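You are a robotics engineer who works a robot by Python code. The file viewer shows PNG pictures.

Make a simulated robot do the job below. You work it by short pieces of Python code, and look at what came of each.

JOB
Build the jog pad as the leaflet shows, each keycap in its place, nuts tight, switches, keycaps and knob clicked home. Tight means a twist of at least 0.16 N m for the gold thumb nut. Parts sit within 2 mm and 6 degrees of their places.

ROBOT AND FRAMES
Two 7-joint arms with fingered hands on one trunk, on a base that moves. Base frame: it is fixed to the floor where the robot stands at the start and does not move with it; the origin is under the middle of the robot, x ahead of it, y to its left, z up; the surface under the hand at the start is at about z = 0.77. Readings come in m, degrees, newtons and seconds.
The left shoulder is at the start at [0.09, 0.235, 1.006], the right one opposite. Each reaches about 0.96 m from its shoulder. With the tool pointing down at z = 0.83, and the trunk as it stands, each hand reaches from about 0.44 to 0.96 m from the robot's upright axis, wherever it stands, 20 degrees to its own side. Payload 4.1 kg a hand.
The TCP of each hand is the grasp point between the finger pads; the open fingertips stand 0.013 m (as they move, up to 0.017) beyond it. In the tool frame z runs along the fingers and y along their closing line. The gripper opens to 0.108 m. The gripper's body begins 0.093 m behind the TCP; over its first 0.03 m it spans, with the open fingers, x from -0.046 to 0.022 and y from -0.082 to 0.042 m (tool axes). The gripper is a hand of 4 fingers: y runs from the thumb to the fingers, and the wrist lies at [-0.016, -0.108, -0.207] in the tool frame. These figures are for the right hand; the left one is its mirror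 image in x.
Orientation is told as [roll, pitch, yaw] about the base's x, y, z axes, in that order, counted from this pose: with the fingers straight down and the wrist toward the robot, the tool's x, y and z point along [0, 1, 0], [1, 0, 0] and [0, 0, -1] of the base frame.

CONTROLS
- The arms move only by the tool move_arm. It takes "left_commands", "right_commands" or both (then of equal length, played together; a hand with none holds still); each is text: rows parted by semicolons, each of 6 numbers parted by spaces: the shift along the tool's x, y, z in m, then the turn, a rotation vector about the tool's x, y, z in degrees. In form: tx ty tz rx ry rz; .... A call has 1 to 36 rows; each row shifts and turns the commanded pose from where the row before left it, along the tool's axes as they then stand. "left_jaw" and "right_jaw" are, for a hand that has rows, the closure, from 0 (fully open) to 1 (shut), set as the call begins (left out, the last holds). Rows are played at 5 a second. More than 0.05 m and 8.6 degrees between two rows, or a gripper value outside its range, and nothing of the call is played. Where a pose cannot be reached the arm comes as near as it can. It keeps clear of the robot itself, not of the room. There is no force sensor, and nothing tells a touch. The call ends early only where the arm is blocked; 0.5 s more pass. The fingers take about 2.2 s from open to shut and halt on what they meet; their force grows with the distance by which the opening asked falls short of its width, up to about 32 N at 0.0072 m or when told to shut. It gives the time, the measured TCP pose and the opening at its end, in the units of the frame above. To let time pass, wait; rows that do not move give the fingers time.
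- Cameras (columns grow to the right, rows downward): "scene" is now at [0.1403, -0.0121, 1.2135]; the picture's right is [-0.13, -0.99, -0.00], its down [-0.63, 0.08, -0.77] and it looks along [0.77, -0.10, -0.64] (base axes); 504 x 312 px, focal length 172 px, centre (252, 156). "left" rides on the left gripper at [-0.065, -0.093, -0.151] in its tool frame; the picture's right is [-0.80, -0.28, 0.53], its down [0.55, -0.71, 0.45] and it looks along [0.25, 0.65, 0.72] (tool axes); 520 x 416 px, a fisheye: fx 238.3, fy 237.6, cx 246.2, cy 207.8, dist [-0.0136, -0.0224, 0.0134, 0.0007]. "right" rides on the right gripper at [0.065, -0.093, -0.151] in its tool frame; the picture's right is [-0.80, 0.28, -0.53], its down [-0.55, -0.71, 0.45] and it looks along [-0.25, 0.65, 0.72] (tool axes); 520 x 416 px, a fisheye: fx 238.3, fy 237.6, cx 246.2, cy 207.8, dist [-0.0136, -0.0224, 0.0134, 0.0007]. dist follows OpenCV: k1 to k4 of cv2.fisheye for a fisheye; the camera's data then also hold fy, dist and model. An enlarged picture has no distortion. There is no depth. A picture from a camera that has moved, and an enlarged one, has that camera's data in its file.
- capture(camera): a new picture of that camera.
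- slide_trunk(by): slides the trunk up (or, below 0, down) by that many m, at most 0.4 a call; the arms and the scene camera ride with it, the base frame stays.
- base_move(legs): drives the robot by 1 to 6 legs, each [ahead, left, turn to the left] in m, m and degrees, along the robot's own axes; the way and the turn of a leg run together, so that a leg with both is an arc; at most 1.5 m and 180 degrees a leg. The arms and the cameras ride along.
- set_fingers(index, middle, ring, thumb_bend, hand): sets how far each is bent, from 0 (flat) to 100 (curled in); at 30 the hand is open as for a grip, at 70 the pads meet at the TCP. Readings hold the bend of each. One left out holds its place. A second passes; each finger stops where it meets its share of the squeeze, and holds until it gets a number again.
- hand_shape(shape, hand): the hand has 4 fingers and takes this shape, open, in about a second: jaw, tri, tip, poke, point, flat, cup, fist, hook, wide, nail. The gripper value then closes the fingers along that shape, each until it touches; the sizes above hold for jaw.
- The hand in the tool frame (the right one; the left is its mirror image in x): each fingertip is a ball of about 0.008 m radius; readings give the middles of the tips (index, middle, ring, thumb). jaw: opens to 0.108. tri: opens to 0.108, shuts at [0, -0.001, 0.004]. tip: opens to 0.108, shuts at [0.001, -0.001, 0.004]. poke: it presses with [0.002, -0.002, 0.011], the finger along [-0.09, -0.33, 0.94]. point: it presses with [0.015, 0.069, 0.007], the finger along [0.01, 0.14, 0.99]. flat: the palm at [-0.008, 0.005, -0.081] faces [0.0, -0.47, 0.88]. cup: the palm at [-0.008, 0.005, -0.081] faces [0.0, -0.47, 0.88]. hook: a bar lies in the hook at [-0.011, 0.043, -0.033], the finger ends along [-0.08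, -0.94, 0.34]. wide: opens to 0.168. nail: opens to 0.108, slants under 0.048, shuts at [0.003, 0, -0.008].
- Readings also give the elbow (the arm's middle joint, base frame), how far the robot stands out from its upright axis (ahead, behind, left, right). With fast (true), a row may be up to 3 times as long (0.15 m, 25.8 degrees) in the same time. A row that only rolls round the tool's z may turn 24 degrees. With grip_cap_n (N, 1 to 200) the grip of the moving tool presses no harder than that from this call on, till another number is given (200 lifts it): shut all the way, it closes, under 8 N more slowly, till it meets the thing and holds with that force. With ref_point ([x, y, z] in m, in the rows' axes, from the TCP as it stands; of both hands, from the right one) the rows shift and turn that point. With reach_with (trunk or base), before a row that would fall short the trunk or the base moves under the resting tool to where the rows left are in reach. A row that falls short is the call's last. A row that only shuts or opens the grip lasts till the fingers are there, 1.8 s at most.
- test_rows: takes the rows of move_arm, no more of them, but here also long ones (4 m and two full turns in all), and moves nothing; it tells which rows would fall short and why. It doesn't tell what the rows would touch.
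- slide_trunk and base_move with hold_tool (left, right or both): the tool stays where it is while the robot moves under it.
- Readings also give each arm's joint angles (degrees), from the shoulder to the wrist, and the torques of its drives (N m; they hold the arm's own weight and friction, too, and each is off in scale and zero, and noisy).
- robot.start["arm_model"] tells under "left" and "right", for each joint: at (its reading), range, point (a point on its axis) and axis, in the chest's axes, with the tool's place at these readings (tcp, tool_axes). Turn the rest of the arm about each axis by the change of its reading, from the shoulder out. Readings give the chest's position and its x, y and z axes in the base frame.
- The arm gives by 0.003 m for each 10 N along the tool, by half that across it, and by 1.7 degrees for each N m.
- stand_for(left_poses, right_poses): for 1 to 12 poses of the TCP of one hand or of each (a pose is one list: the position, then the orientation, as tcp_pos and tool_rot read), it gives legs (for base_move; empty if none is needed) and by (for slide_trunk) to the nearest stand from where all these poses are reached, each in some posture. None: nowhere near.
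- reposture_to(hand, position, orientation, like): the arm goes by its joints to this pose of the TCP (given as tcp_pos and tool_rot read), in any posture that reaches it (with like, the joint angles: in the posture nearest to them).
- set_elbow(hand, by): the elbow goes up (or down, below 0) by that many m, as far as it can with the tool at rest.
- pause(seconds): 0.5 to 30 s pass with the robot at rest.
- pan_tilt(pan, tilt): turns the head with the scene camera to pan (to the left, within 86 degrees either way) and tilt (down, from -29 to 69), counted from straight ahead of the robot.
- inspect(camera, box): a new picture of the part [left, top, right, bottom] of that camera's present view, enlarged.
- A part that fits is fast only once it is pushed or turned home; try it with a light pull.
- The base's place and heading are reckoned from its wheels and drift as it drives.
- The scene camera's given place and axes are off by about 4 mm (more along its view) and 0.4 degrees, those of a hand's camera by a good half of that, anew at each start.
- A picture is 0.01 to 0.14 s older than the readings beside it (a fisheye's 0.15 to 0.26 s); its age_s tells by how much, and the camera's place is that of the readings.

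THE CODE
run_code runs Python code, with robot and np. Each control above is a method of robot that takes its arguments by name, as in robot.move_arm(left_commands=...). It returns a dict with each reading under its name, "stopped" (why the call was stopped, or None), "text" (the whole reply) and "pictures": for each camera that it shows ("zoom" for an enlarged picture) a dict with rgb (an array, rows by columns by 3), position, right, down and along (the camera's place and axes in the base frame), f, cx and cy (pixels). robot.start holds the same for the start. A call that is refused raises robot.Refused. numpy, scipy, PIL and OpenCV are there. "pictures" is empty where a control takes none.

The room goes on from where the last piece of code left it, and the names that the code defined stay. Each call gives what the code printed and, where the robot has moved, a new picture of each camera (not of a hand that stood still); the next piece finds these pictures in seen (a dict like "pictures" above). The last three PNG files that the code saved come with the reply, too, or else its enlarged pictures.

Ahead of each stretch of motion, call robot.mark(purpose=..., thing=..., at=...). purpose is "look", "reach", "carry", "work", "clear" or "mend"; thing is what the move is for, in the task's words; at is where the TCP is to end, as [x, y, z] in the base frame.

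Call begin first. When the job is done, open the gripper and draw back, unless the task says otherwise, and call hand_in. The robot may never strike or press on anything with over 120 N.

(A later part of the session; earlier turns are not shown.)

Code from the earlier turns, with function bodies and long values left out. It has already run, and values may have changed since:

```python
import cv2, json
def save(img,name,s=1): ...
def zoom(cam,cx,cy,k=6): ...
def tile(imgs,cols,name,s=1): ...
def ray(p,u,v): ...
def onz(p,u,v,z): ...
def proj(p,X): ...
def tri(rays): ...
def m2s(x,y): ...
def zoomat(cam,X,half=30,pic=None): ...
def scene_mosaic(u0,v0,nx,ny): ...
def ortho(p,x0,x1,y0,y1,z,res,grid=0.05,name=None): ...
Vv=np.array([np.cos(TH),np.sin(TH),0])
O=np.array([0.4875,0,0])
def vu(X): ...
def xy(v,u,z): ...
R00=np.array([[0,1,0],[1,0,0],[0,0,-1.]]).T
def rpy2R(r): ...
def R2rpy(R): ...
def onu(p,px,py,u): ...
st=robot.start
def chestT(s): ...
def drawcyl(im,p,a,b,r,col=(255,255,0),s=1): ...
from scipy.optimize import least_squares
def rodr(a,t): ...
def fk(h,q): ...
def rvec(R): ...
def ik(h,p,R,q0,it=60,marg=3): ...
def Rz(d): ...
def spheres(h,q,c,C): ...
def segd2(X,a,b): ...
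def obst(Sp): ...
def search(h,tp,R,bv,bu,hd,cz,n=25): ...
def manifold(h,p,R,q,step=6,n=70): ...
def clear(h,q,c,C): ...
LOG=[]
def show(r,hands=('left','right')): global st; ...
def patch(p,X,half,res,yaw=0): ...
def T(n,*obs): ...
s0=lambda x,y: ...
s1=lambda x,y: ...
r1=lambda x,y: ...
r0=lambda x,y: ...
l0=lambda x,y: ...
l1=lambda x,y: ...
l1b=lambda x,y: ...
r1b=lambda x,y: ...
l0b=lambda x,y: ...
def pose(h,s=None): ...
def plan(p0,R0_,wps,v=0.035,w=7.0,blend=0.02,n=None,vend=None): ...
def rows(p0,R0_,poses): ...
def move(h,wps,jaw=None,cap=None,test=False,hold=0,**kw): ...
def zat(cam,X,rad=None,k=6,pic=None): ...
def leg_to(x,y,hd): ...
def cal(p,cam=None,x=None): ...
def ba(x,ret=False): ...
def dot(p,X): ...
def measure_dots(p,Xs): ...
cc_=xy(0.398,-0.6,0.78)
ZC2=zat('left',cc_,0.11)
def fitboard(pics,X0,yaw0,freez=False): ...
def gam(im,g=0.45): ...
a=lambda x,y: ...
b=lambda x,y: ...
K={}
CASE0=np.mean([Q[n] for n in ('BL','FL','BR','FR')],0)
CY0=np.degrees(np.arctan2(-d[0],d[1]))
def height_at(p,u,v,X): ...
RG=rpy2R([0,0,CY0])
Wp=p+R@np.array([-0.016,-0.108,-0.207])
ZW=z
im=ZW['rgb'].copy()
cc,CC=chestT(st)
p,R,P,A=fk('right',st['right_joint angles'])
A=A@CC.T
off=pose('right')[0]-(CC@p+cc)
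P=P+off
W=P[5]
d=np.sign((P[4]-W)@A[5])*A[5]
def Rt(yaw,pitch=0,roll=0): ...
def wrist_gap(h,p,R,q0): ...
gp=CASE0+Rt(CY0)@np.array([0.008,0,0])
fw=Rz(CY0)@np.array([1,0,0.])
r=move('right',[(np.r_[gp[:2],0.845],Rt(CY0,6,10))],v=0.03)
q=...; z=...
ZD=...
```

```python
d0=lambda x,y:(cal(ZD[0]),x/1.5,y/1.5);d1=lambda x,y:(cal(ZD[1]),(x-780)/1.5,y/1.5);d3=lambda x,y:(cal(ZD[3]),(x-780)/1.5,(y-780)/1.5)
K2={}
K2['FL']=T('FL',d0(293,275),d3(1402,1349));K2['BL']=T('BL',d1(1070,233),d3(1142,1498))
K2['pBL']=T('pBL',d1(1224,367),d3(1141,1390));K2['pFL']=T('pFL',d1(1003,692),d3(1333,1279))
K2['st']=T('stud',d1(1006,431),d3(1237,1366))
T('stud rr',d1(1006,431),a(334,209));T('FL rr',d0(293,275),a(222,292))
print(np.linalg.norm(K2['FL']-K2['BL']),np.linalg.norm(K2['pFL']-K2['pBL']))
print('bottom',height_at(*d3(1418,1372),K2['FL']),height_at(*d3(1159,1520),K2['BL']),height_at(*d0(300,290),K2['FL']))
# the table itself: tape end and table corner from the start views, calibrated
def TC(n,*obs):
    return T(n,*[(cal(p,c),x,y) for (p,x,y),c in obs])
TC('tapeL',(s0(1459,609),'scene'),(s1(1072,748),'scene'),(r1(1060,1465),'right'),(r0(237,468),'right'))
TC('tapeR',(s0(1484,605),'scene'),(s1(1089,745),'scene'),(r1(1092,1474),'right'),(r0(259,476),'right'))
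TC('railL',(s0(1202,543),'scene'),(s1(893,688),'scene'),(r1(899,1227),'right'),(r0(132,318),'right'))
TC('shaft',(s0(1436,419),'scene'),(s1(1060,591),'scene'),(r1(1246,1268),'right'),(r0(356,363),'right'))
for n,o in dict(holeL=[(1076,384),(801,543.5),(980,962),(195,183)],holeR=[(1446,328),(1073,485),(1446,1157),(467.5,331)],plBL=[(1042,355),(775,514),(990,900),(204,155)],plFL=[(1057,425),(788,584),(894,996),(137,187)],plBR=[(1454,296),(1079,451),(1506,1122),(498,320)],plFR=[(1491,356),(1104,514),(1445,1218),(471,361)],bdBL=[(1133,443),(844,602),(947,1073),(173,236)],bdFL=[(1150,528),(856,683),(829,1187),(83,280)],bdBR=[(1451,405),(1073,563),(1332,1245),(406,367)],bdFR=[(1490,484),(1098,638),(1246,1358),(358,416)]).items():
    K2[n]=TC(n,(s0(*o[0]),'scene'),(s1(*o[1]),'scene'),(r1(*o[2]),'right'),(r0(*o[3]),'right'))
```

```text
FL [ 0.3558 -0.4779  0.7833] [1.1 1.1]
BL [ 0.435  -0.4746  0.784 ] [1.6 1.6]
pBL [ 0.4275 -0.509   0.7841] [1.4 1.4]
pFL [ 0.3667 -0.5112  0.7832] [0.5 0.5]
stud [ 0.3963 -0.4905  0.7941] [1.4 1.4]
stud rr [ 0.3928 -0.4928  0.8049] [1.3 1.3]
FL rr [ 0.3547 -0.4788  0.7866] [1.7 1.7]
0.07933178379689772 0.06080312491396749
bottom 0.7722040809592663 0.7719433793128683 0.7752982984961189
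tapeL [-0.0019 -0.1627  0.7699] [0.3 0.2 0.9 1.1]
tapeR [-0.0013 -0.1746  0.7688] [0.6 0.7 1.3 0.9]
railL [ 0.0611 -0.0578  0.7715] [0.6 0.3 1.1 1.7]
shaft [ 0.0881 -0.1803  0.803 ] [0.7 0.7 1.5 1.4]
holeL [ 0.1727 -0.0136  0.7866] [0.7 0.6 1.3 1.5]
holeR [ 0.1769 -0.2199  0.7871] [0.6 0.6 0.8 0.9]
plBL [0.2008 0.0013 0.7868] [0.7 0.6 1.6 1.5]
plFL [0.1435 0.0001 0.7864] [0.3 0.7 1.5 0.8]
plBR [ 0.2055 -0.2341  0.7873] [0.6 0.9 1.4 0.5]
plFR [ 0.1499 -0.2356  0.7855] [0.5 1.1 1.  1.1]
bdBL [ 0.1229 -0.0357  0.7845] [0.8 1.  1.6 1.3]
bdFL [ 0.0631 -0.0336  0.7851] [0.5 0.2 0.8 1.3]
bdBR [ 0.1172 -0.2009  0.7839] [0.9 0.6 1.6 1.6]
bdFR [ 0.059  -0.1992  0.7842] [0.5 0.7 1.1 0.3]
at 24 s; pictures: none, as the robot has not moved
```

```python
gp2=gp+fw*0.001
r=move('right',[(np.r_[gp2[:2],0.81],Rt(CY0,4.5,10)),(np.r_[gp2[:2],0.7848],Rt(CY0,0,10))],v=0.02,w=3)
robot.mark(purpose='reach',thing='jog pad case',at=[gp2[0],gp2[1],0.7848])
ZD=[zat('right',CASE0,0.07),zat('left',CASE0,0.07)]
tile([gam(z['rgb'],0.6) for z in ZD],2,'a.png',1.6)
```

```text
t 25.4 stopped None base [0.2288, -0.1753, 5.5] chest [0.2356, -0.1717, 1.3946]
right [0.9453, -0.5432, 0.7858] vu [ 0.4001 -0.587   0.7858] [10.2, 0.2, 8.8] w 0.1011 q [60.3, 13.2, 123.0, 38.1, -35.0, -51.0, -77.9]
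  rows 6 err mm [ 1.2 -0.9  1. ] deg [0.17 0.23 0.28]
at 25 s; pictures: scene, right, a.png
```

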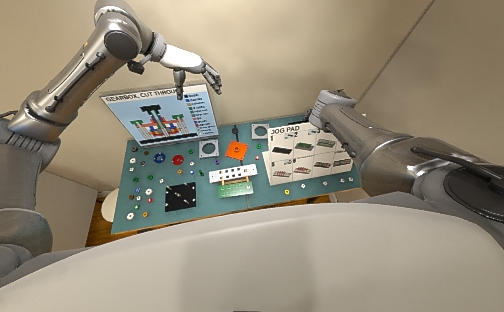

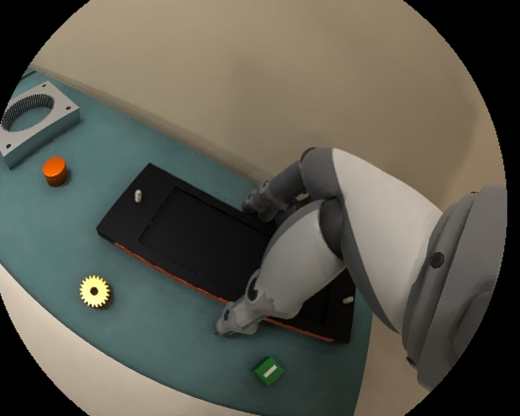

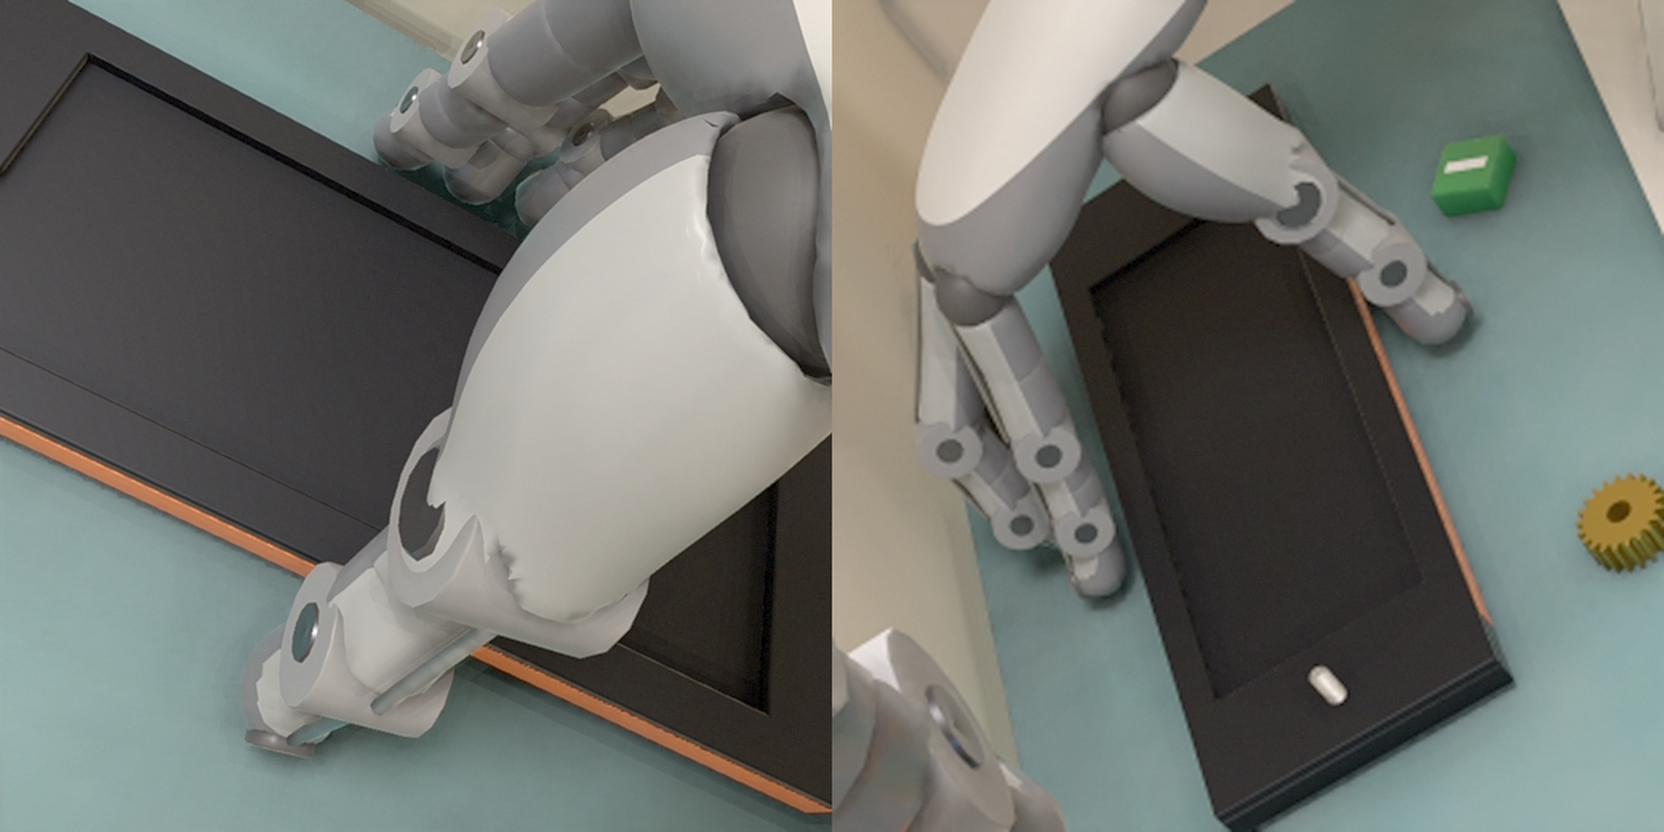

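```python
def grip(h,jaw,cap=None,dz=0.0,n=1):
    a={h+'_commands':'; '.join(['0 0 %.5f 0 0 0'%dz]+['0 0 0 0 0 0']*(n-1)),h+'_jaw':jaw}
    if cap is not None:a['grip_cap_n']=cap
    r=show(robot.move_arm(**a),(h,));print('  ',r[h+'_bend'],r[h+'_fingertips']);return r
p,R=pose('right');print(wrist_gap('right',p,R,np.array(st['right_joint angles'])))
r=grip('right',1.0,cap=25)
print(r['text'])
ZD=[zat('right',CASE0,0.07),zat('left',CASE0,0.07)]
tile([gam(z['rgb'],0.6) for z in ZD],2,'a.png',1.6)
```

```text
(np.float64(0.02451241533778326), np.float64(0.03285788168657209), array([ 59.6202,  13.7616, 122.4427,  35.6178, -35.5555, -49.8669, -76.3773]))
t 26.7 stopped None base [0.2288, -0.1753, 5.5] chest [0.234, -0.1707, 1.3942]
right [0.9415, -0.5445, 0.785] vu [ 0.3961 -0.5879  0.785 ] [10.1, 0.1, 8.7] w 0.0812 q [60.3, 13.2, 123.2, 38.5, -34.8, -51.1, -78.3]
   [36.0, 40.0, 39.0, 44.0] [[0.008, 0.051, 0.0066], [-0.0088, 0.0488, 0.0039], [-0.0271, 0.0499, 0.0], [-0.0036, -0.0423, 0.0027]]
clock: 26.7
left_tcp_pos: [0.7856, -0.0343, 1.1927]
left_tool_rot: [0.2, 0.0, -74.7]
left_width: 0.1074
left_shape: jaw
left_bend: [30.0, 30.0, 30.0, 30.0]
left_fingertips: [[-0.0089, 0.0611, 0.0042], [0.0107, 0.0615, 0.0041], [0.0291, 0.0619, -0.0001], [0.0067, -0.0614, 0.0024]]
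left_joint angles: [52.6, 45.7, -36.9, 119.9, 82.9, -78.7, -7.2]
left_joint torques: [21.77, 6.35, 7.92, 3.01, -0.44, 1.0, 0.15]
left_elbow: [0.5624, 0.3141, 1.2685]
right_tcp_pos: [0.9415, -0.5445, 0.785]
right_tool_rot: [10.1, 0.1, 8.7]
right_width: 0.0812
right_shape: jaw
right_bend: [36.0, 40.0, 39.0, 44.0]
right_fingertips: [[0.008, 0.051, 0.0066], [-0.0088, 0.0488, 0.0039], [-0.0271, 0.0499, 0.0], [-0.0036, -0.0423, 0.0027]]
right_joint angles: [60.3, 13.2, 123.2, 38.5, -34.8, -51.1, -78.3]
right_joint torques: [25.19, 9.45, -6.02, -1.42, 1.12, 0.31, 0.14]
right_elbow: [0.6697, -0.4267, 1.2077]
right joints allow a turn about the tool's z of: [40.0, -20.0]
trunk travel left (down, up): [-0.9, 0.04]
robot x, y, heading: [0.2288, -0.1753, 5.5]
stands out: [0.753, 0.289, 0.532, 0.546]
chest position: [0.234, -0.1707, 1.3942]
chest axes: [[0.9954, 0.096, -0.0038], [-0.096, 0.9954, 0.0], [0.0038, 0.0004, 1.0]]
head pan, tilt: [-10.0, 61.9]
at 27 s; pictures: scene, right, a.png
```

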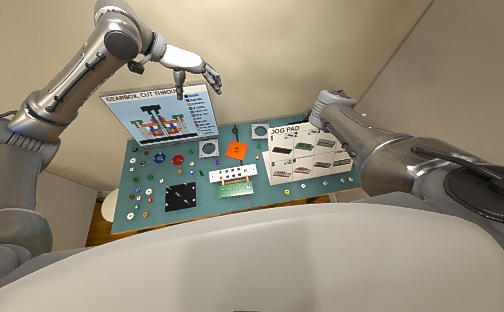

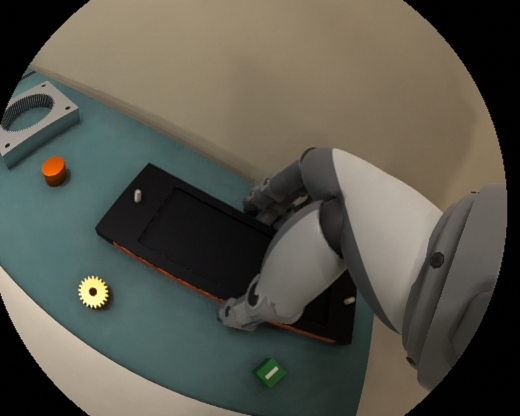

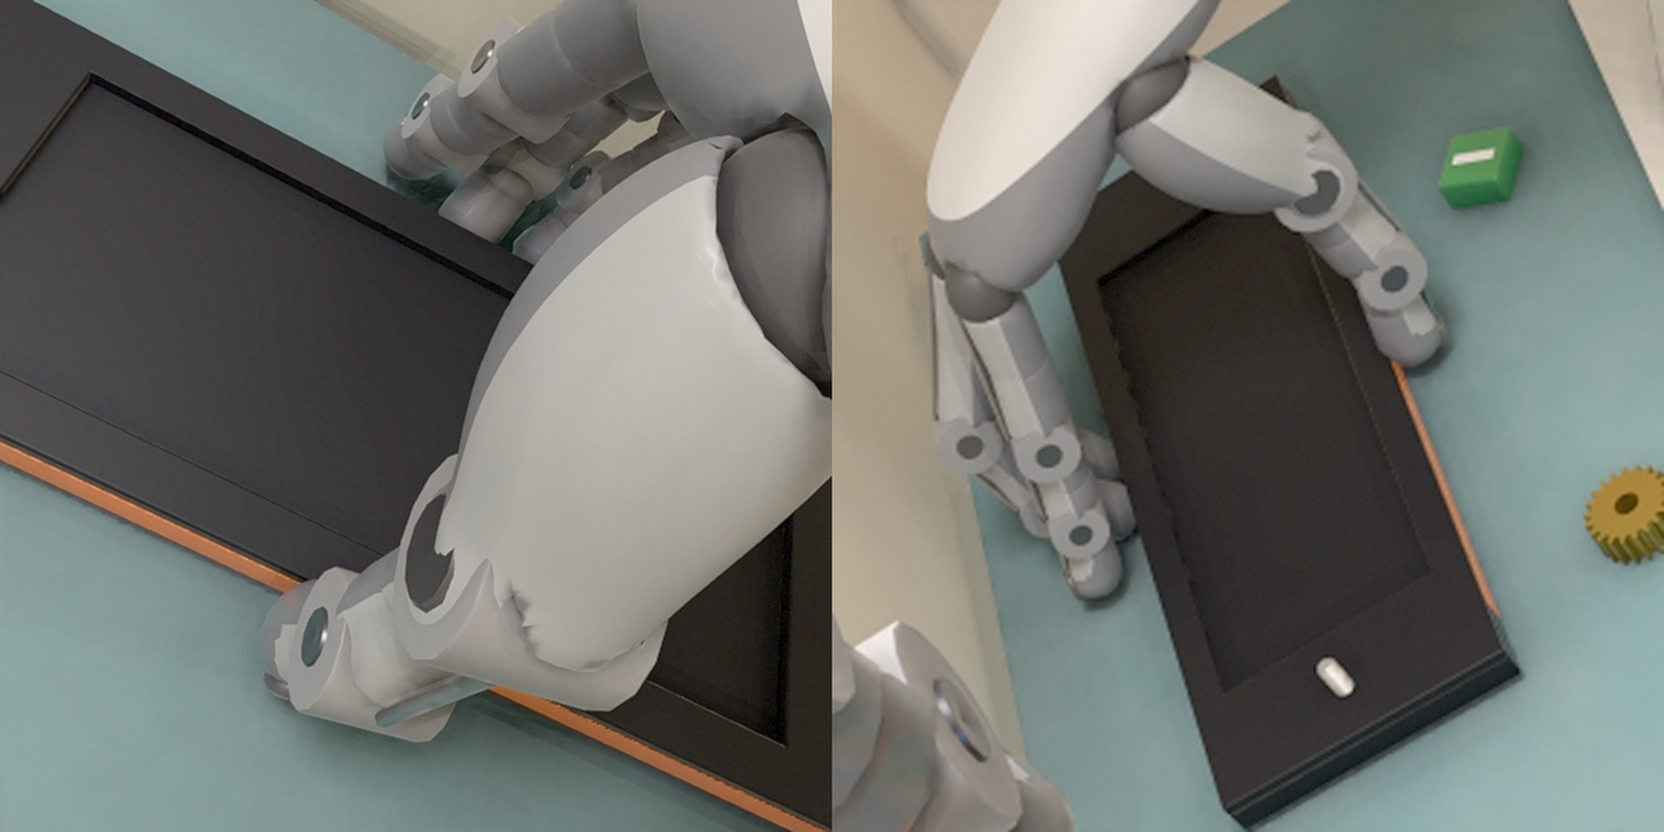

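```python
def wrench(h,s0_,s1_):
    q=np.array(s1_[h+'_joint angles']);cc,CC=chestT(s1_);pp,RR,P,A=fk(h,q)
    J=np.vstack([CC@np.cross(A,pp-P).T,CC@A.T]);dt=np.array(s1_[h+'_joint torques'])-np.array(s0_[h+'_joint torques'])
    return dt,J,np.linalg.lstsq(J[:3].T,dt,rcond=None)[0]
for s in LOG[-5:]: print(s['clock'],s['right_joint torques'],s['left_joint torques'],s['chest position'],s['left_tcp_pos'],s['right_tcp_pos'])
dt,J,F=wrench('right',LOG[-2],LOG[-1]);print(dt,F,J[:3].T@F);print(J[:3])
for s in LOG[-5:]:
    cc,CC=chestT(s);print([np.round((CC@fk(h,s[h+'_joint angles'])[0]+cc-np.array(s[h+'_tcp_pos']))*1000,1) for h in ('left','right')])
```

```text
20.3 [24.82, 7.62, -9.61, -2.04, 0.09, -0.1, 0.12] [21.99, 6.55, 7.91, 3.12, -0.5, 0.97, 0.2] [0.2361, -0.1699, 1.3866] [0.7877, -0.0338, 1.1911] [0.9434, -0.5432, 0.9988]
20.9 [24.81, 7.69, -9.38, -1.74, 0.15, -0.18, 0.08] [21.88, 5.56, 8.07, 3.55, -0.6, 1.06, 0.18] [0.2361, -0.17, 1.3867] [0.7879, -0.0338, 1.1909] [0.9435, -0.5434, 0.9988]
23.9 [24.99, 9.26, -7.95, -0.52, 0.0, -0.02, 0.12] [21.85, 6.04, 7.92, 2.79, -0.54, 0.99, 0.2] [0.2368, -0.1704, 1.3927] [0.7879, -0.0342, 1.191] [0.9436, -0.5419, 0.8458]
25.4 [23.42, 9.5, -6.25, -0.02, 0.25, -0.08, 0.16] [22.25, 5.96, 7.9, 2.98, -0.57, 1.03, 0.14] [0.2356, -0.1717, 1.3946] [0.7878, -0.0342, 1.191] [0.9453, -0.5432, 0.7858]
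26.7 [25.19, 9.45, -6.02, -1.42, 1.12, 0.31, 0.14] [21.77, 6.35, 7.92, 3.01, -0.44, 1.0, 0.15] [0.234, -0.1707, 1.3942] [0.7856, -0.0343, 1.1927] [0.9415, -0.5445, 0.785]
[ 1.77 -0.05  0.23 -1.4   0.87  0.39 -0.02] [ 5.6829 -0.1011 -3.0682] [ 1.8564 -0.3297 -0.0495 -1.1202  0.7769  0.5918 -0.0116]
[[ 0.6403  0.0638 -0.0754 -0.2128  0.1725  0.0842  0.0074]
 [ 0.2404 -0.7849  0.2417 -0.4253  0.118  -0.2137  0.0374]
 [ 0.573   0.2515 -0.1316 -0.015   0.0623 -0.0299  0.0163]]
[array([-3.4, -0.3,  3.6]), array([-2.5, -0.7,  4.2])]
[array([-3.4, -0.4,  3.4]), array([-2.9, -0.7,  4.1])]
[array([-2.3,  0.2,  3. ]), array([-1.3, -0.5,  3.6])]
[array([-3.1, -0.9,  4.5]), array([-3.2, -1.2,  3.2])]
[array([-2.3, -0.1,  2.7]), array([-2. , -0.9,  3.8])]
at 27 s; pictures: none, as the robot has not moved
```

```python
robot.mark(purpose='carry',thing='jog pad case',at=list(xy(0.021,-0.115,0.785)))
p,R=pose('right')
r=move('right',[(p+np.array([0.002,0,0.014]),Rt(CY0,2,10))],n=3)
print(r['right_bend'],r['right_fingertips'],wrench('right',LOG[-3],LOG[-1])[2])
ZD=[zat('right',CASE0,0.07),zat('left',CASE0,0.11)]
tile([gam(z['rgb'],0.6) for z in ZD],2,'a.png',1.6)
```

```text
t 27.8 stopped None base [0.2289, -0.1753, 5.5] chest [0.2344, -0.1703, 1.3942]
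right [0.9472, -0.5433, 0.7988] vu [ 0.4019 -0.5873  0.7988] [9.9, 1.5, 8.3] w 0.0565 q [61.9, 12.3, 121.9, 40.0, -37.3, -51.9, -75.0]
  rows 3 err mm [ 3.7  1.2 -0.2] deg [-0.03 -0.51 -0.22]
[46.0, 52.0, 45.0, 62.0] [[0.0073, 0.0342, 0.0089], [-0.0097, 0.0331, 0.0027], [-0.0272, 0.0425, 0.0001], [0.0018, -0.0059, -0.004]] [-0.0332 -1.1632 -0.987 ]
at 28 s; pictures: scene, right, a.png
```

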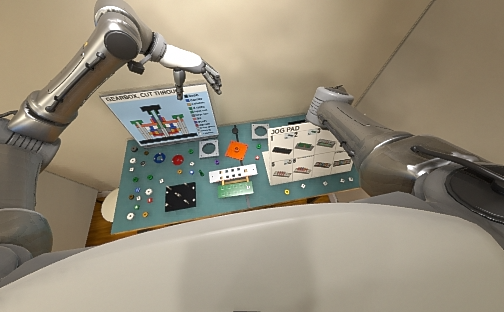

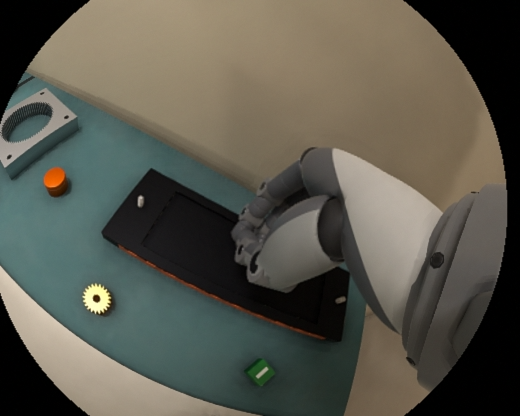

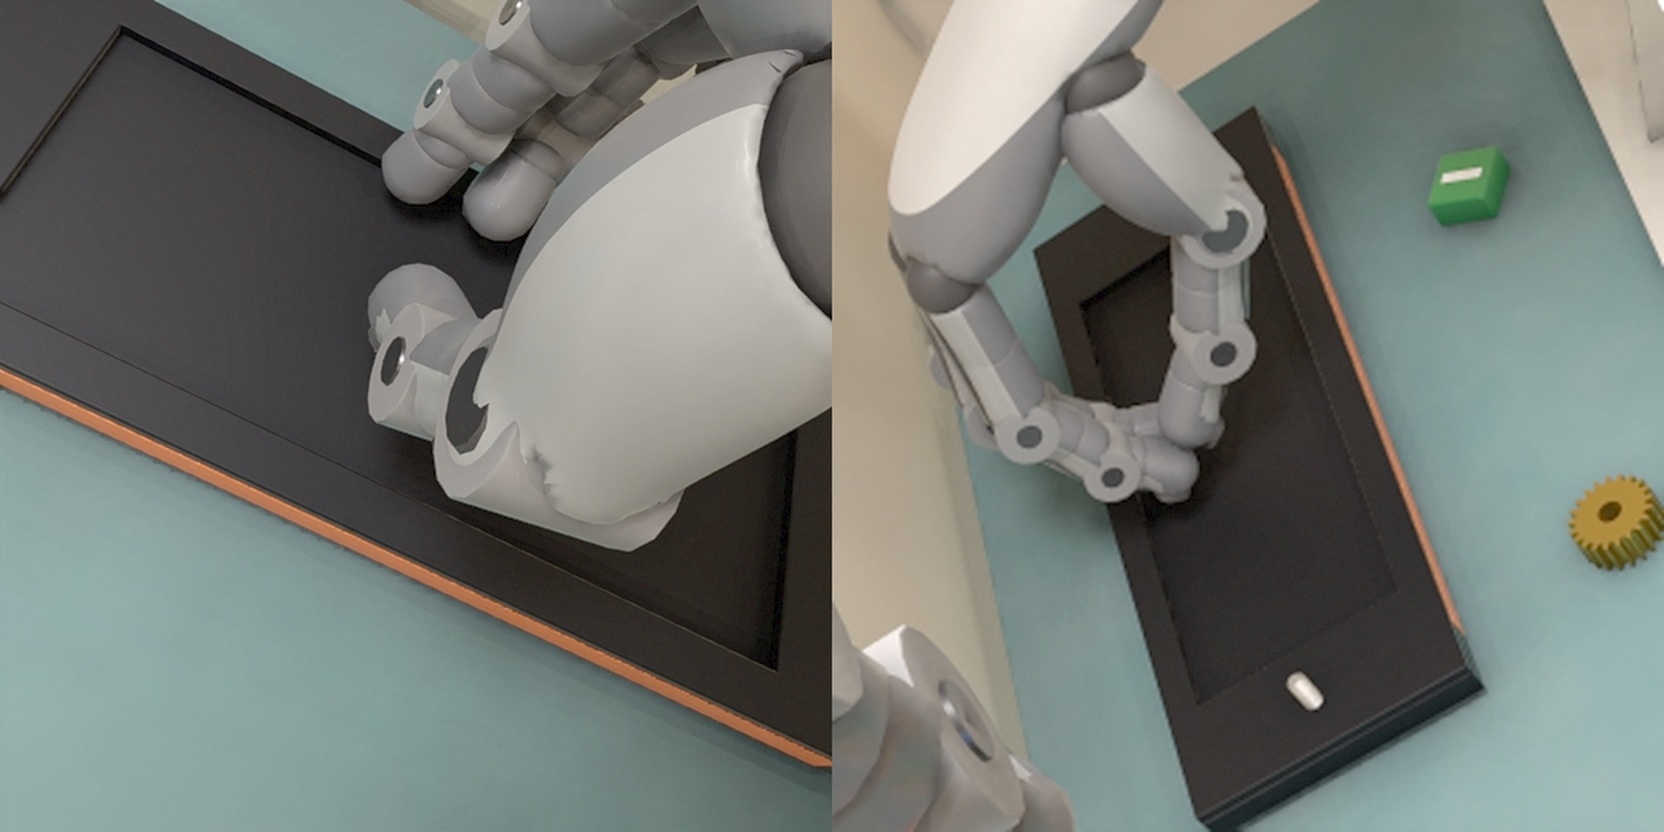

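```python
Zn=zat('left',cc_,0.11)
ims=[]
for z in (ZC2,Zn):
    im,G=patch(cal(z),xy(0.38,-0.59,0.783),0.14,0.0002,5.85);ims.append(gam(im,0.5)[330:1150])
def pc(a,b,box):
    x0,y0,x1,y1=box;A=cv2.cvtColor(a[y0:y1,x0:x1],cv2.COLOR_RGB2GRAY).astype(np.float32);B=cv2.cvtColor(b[y0:y1,x0:x1],cv2.COLOR_RGB2GRAY).astype(np.float32)
    W_=np.eye(2,3,dtype=np.float32);cc,W_=cv2.findTransformECC(A,B,W_,cv2.MOTION_TRANSLATION,(3,100,1e-5),None,5);return W_[:,2]*0.2
for n,b_ in dict(green=(880,590,1050,760),gear=(170,600,350,790),FL=(90,430,260,560),BL=(80,40,220,170),FR=(1220,390,1370,510),studL=(160,230,260,340)).items():
    try: print(n,pc(ims[0],ims[1],b_))
    except Exception as e: print(n,'x')
tile(ims,1,'a.png',0.9)
```

```text
green [-2.2652  1.904 ]
gear [-0.755   0.6177]
FL [-1.3491 -4.985 ]
BL [ 3.8921 -5.0033]
FR [-2.3802 -3.4213]
studL x
at 29 s; pictures: a.png
```

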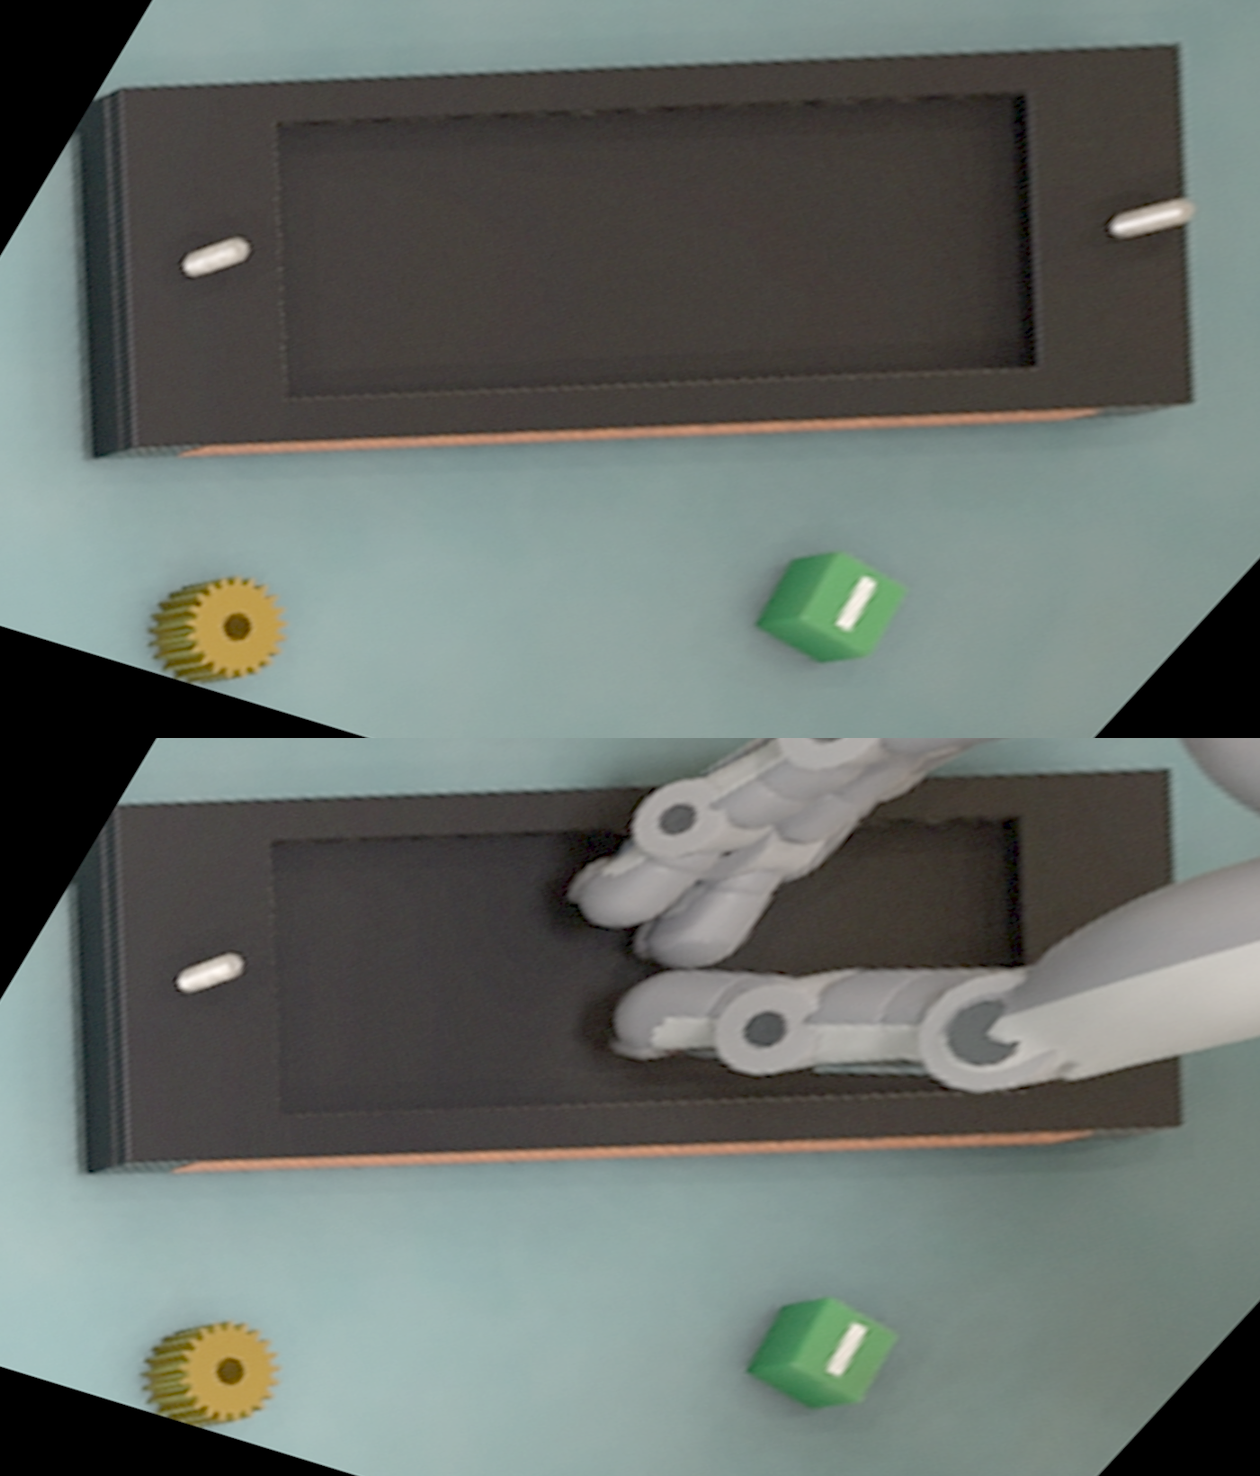

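```python
import glob,os
print(sorted(glob.glob('*.png'))[-12:])
r=show(robot.pause(seconds=0.5),('right',));print(r['right_bend'],r['right_fingertips'])
C1=CASE0+fw*0.006
def cpt(c,yaw,x,y,z=0): return np.array(c)+Rz(yaw)@np.array([x,y,z])
pts=[(0.04,0.118),(-0.04,0.118),(-0.04,-0.118)]
ZK=[zat('right',cpt(C1,CY0,*q),k=9) for q in pts]
p,R=pose('right');tips=p+np.array(st['right_fingertips'])@R.T
ZT=zat('right',p,k=7)
def drawball(im,q,X,r=0.008,s=1,col=(255,255,0)):
    d=X-q['position'];D=np.linalg.norm(d);d/=D;e1=np.cross(d,[0,0.3,1.]);e1/=np.linalg.norm(e1);e2=np.cross(d,e1);t=np.linspace(0,6.283,40)[:,None]
    uv=proj(q,X+r*(np.cos(t)*e1+np.sin(t)*e2))*s;cv2.polylines(im,[(uv*16).astype(np.int32)],True,col,1,cv2.LINE_AA,4)
im=gam(ZT['rgb'],0.6).copy()
for t_ in tips: drawball(im,cal(ZT),t_)
tile([gam(z['rgb'],0.5) for z in ZK]+[im],2,'a.png',1.5)
```

```text
['a.png', 'b.png', 'c.png']
t 29.6 stopped None base [0.2288, -0.1753, 5.5] chest [0.2362, -0.1697, 1.3936]
right [0.9455, -0.5433, 0.7984] vu [ 0.4002 -0.5872  0.7984] [10.0, 1.8, 8.3] w 0.0002 q [62.0, 12.2, 121.9, 40.3, -37.4, -52.1, -75.0]
[69.0, 70.0, 64.0, 70.0] [[0.0096, 0.0092, 0.0045], [-0.0099, 0.0048, 0.0053], [-0.0271, 0.017, -0.0001], [0.0023, -0.0046, 0.0029]]
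at 30 s; pictures: scene, right, a.png
```

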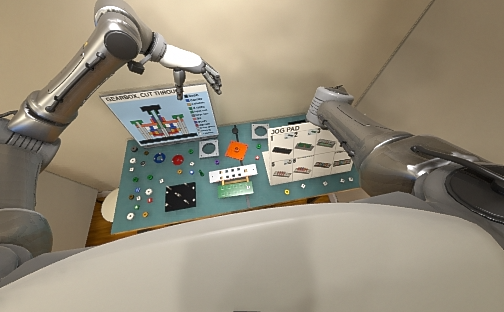

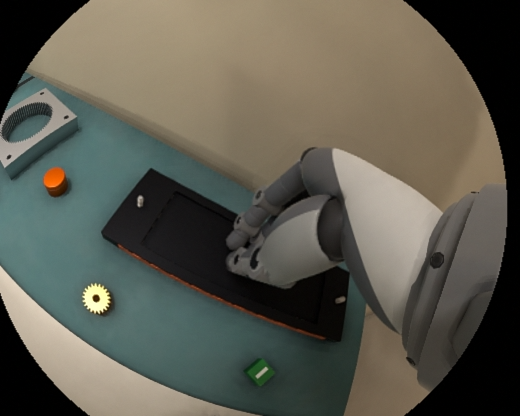

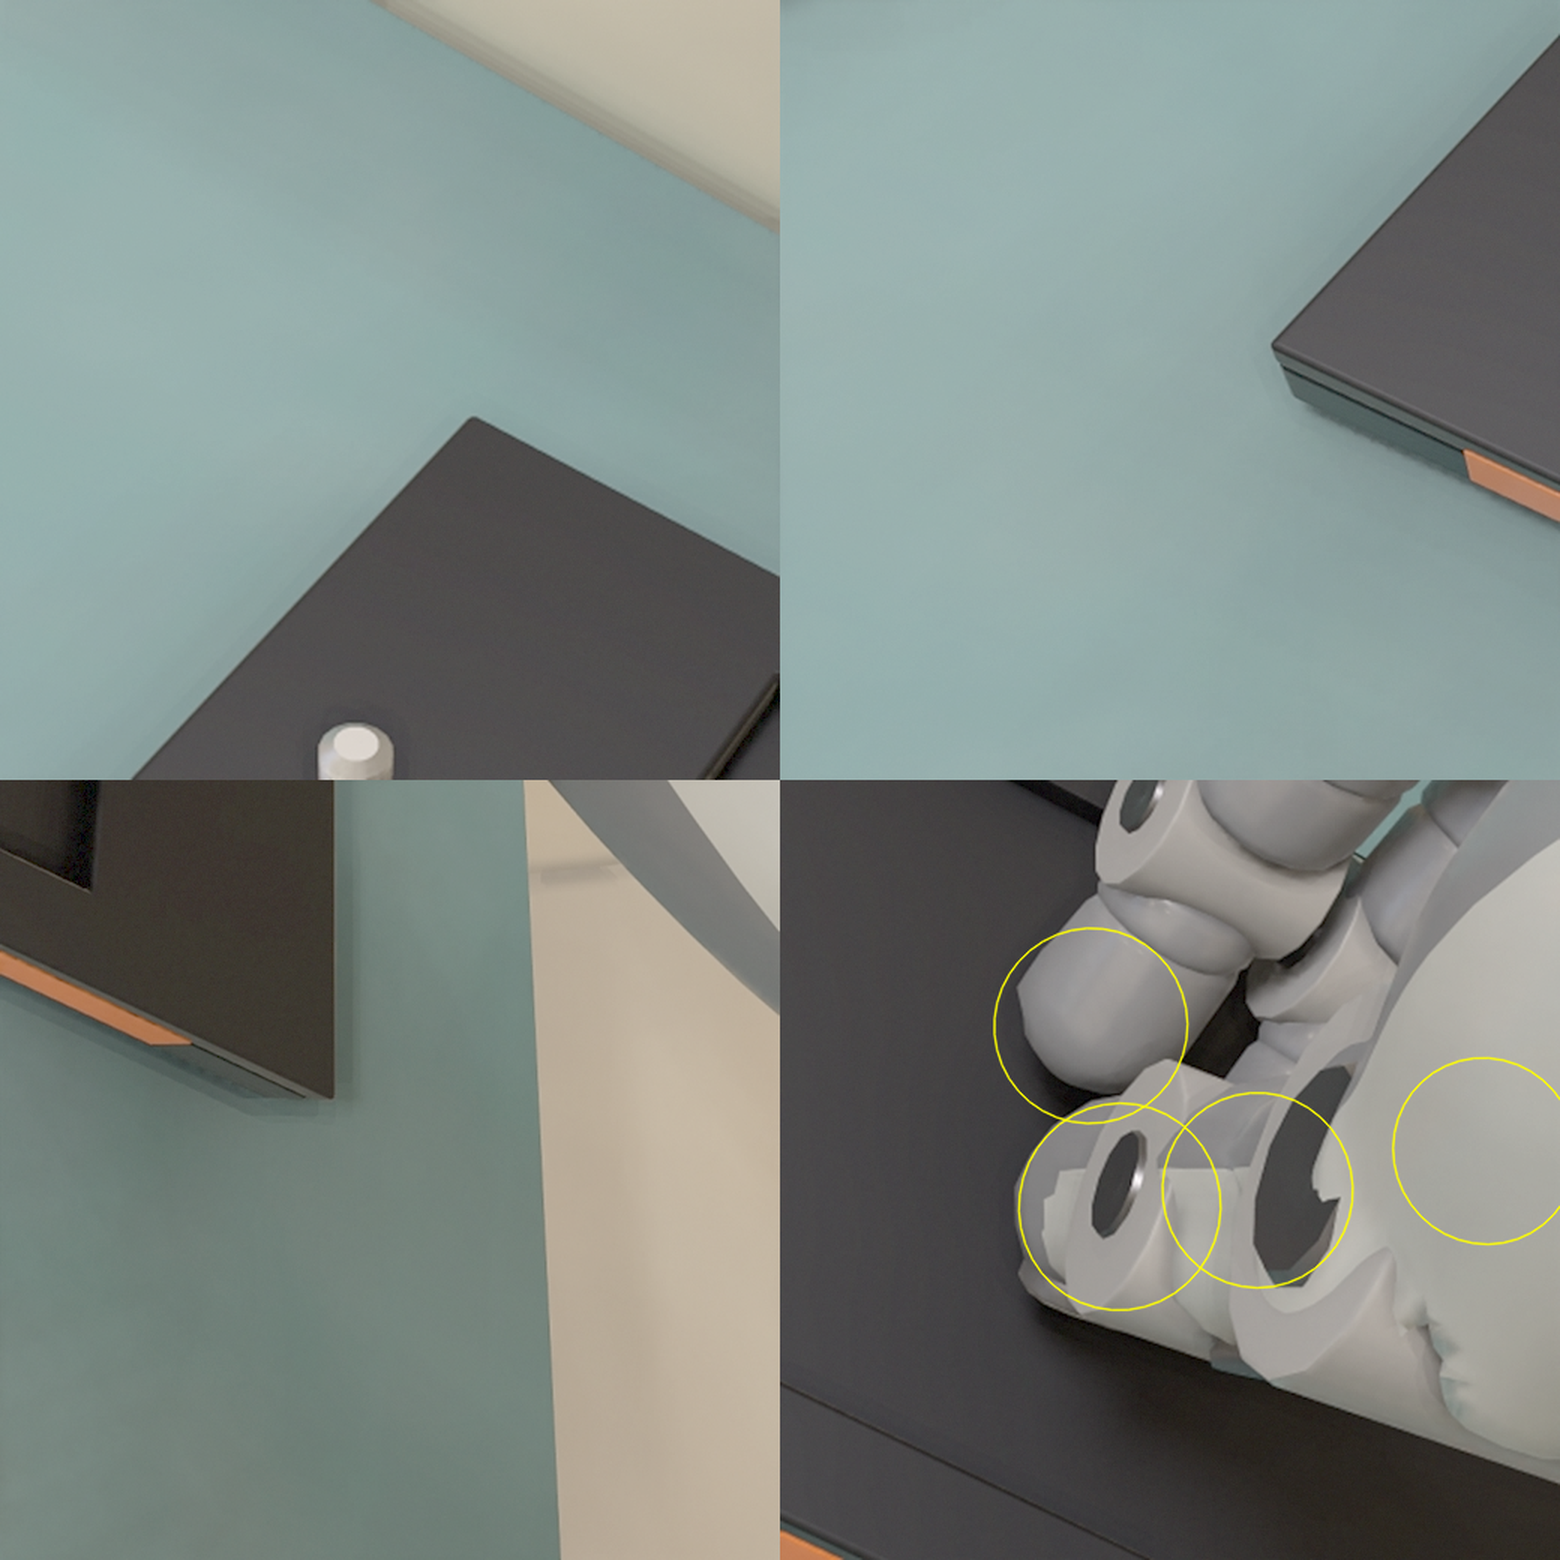

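```python
obs=[(cal(ZK[0]),473/1.5,415/1.5),(cal(ZK[1]),(1270-780)/1.5,346/1.5),(cal(ZK[2]),335/1.5,(1100-780)/1.5)]
def f(y): return np.concatenate([(proj(q,cpt(y[:3],y[3],*pt))[0]-[u,v])/q['f']*200 for (q,u,v),pt in zip(obs,pts)])
s=least_squares(f,np.r_[C1,CY0],x_scale=[.001,.001,.001,1]);print(s.x,vu(s.x[:3]),s.fun)
C1=s.x[:3].copy();CY1=s.x[3]
Xc=cpt(C1,CY1,-0.04,0.118);print('bottom',height_at(cal(ZK[1]),(1294-780)/1.5,396/1.5,Xc),'step',height_at(cal(ZK[1]),(1281-780)/1.5,365/1.5,Xc))
# side view of the fingers from the left camera
ZT2=zat('left',p,k=10);im=cv2.resize(gam(ZT2['rgb'],0.6),None,fx=2,fy=2,interpolation=cv2.INTER_CUBIC)
for t_ in tips: drawball(im,cal(ZT2),t_,s=2)
for pt in [(0.04,0.118),(-0.04,0.118),(-0.04,-0.118),(0.04,-0.118)]:
    uv=proj(cal(ZT2),cpt(C1,CY1,*pt))[0]*2;cv2.circle(im,(int(uv[0]),int(uv[1])),3,(255,0,0),-1)
save(im,'a.png')
```

```text
[ 0.9529 -0.5502  0.7835  8.0948] [ 0.4069 -0.5947  0.7835] [ 0.0301  0.0043 -0.0216  0.0035 -0.0016 -0.0079]
bottom 0.7723880480212393 step 0.7793156838512232
at 30 s; pictures: a.png
```

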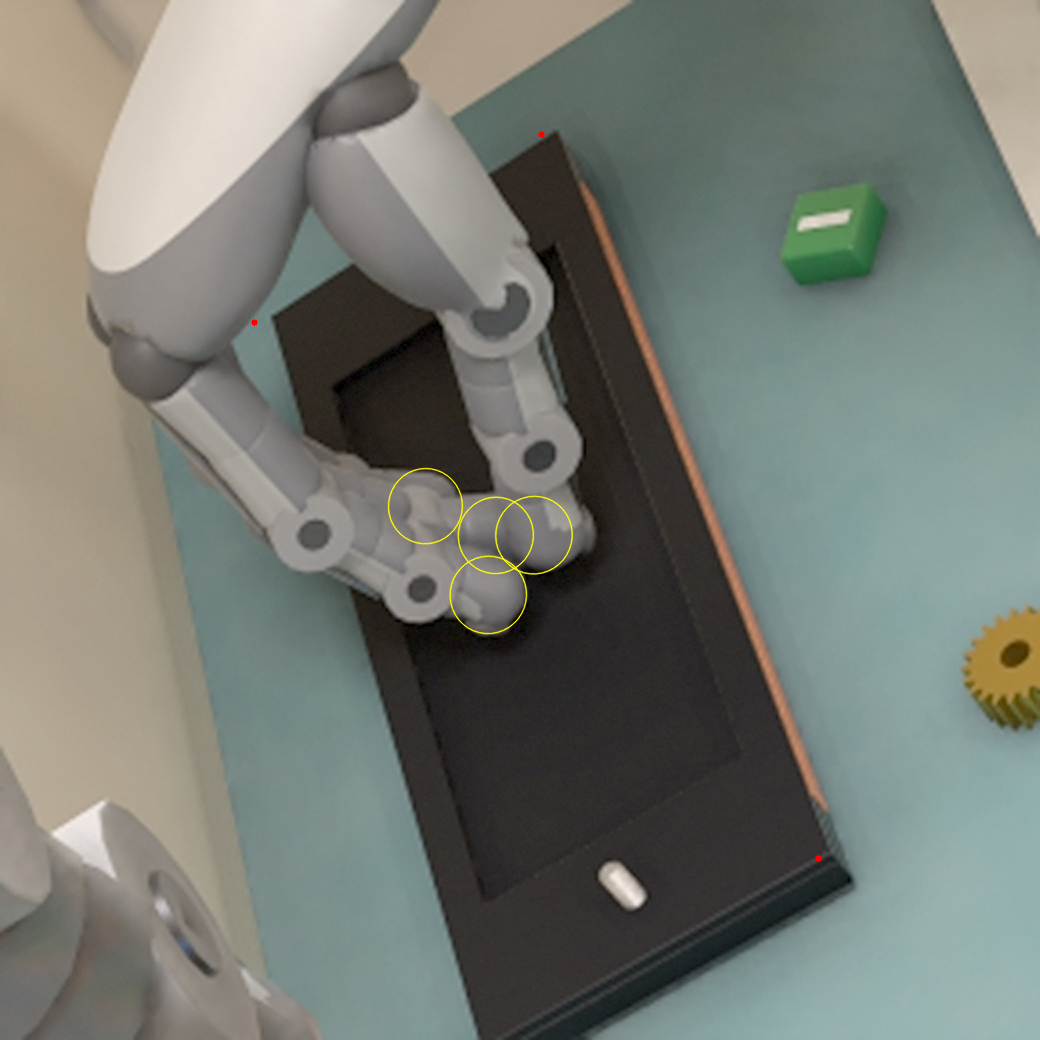

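```python
for s in LOG[-6:]: print(s['clock'],s['right_tcp_pos'],s['right_fingertips'],s['right_bend'])
ZT3=zat('left',C1,0.12)
zl=[zat('left',cpt(C1,CY1,*q),k=12) for q in [(0.04,0.118),(-0.04,-0.09)]]
ZLC=zl
tile([gam(z['rgb'],0.5) for z in zl],2,'a.png',1.8)
print([z['f'] for z in zl],ZT2['f'])
```

```text
20.9 [0.9435, -0.5434, 0.9988] [[0.008, 0.0544, 0.0058], [-0.0092, 0.0561, 0.0043], [-0.0269, 0.0576, 0.0005], [-0.0081, -0.0556, 0.0029]] [33.0, 34.0, 34.0, 33.0]
23.9 [0.9436, -0.5419, 0.8458] [[0.008, 0.0544, 0.0058], [-0.0092, 0.0561, 0.0043], [-0.0269, 0.0576, 0.0005], [-0.0081, -0.0556, 0.0029]] [33.0, 34.0, 34.0, 33.0]
25.4 [0.9453, -0.5432, 0.7858] [[0.008, 0.0544, 0.0058], [-0.0092, 0.0561, 0.0043], [-0.0269, 0.0576, 0.0005], [-0.0081, -0.0556, 0.0029]] [33.0, 34.0, 34.0, 33.0]
26.7 [0.9415, -0.5445, 0.785] [[0.008, 0.051, 0.0066], [-0.0088, 0.0488, 0.0039], [-0.0271, 0.0499, 0.0], [-0.0036, -0.0423, 0.0027]] [36.0, 40.0, 39.0, 44.0]
27.8 [0.9472, -0.5433, 0.7988] [[0.0073, 0.0342, 0.0089], [-0.0097, 0.0331, 0.0027], [-0.0272, 0.0425, 0.0001], [0.0018, -0.0059, -0.004]] [46.0, 52.0, 45.0, 62.0]
29.6 [0.9455, -0.5433, 0.7984] [[0.0096, 0.0092, 0.0045], [-0.0099, 0.0048, 0.0053], [-0.0271, 0.017, -0.0001], [0.0023, -0.0046, 0.0029]] [69.0, 70.0, 64.0, 70.0]
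[1939.8, 1939.8] 1939.8
at 30 s; pictures: a.png
```

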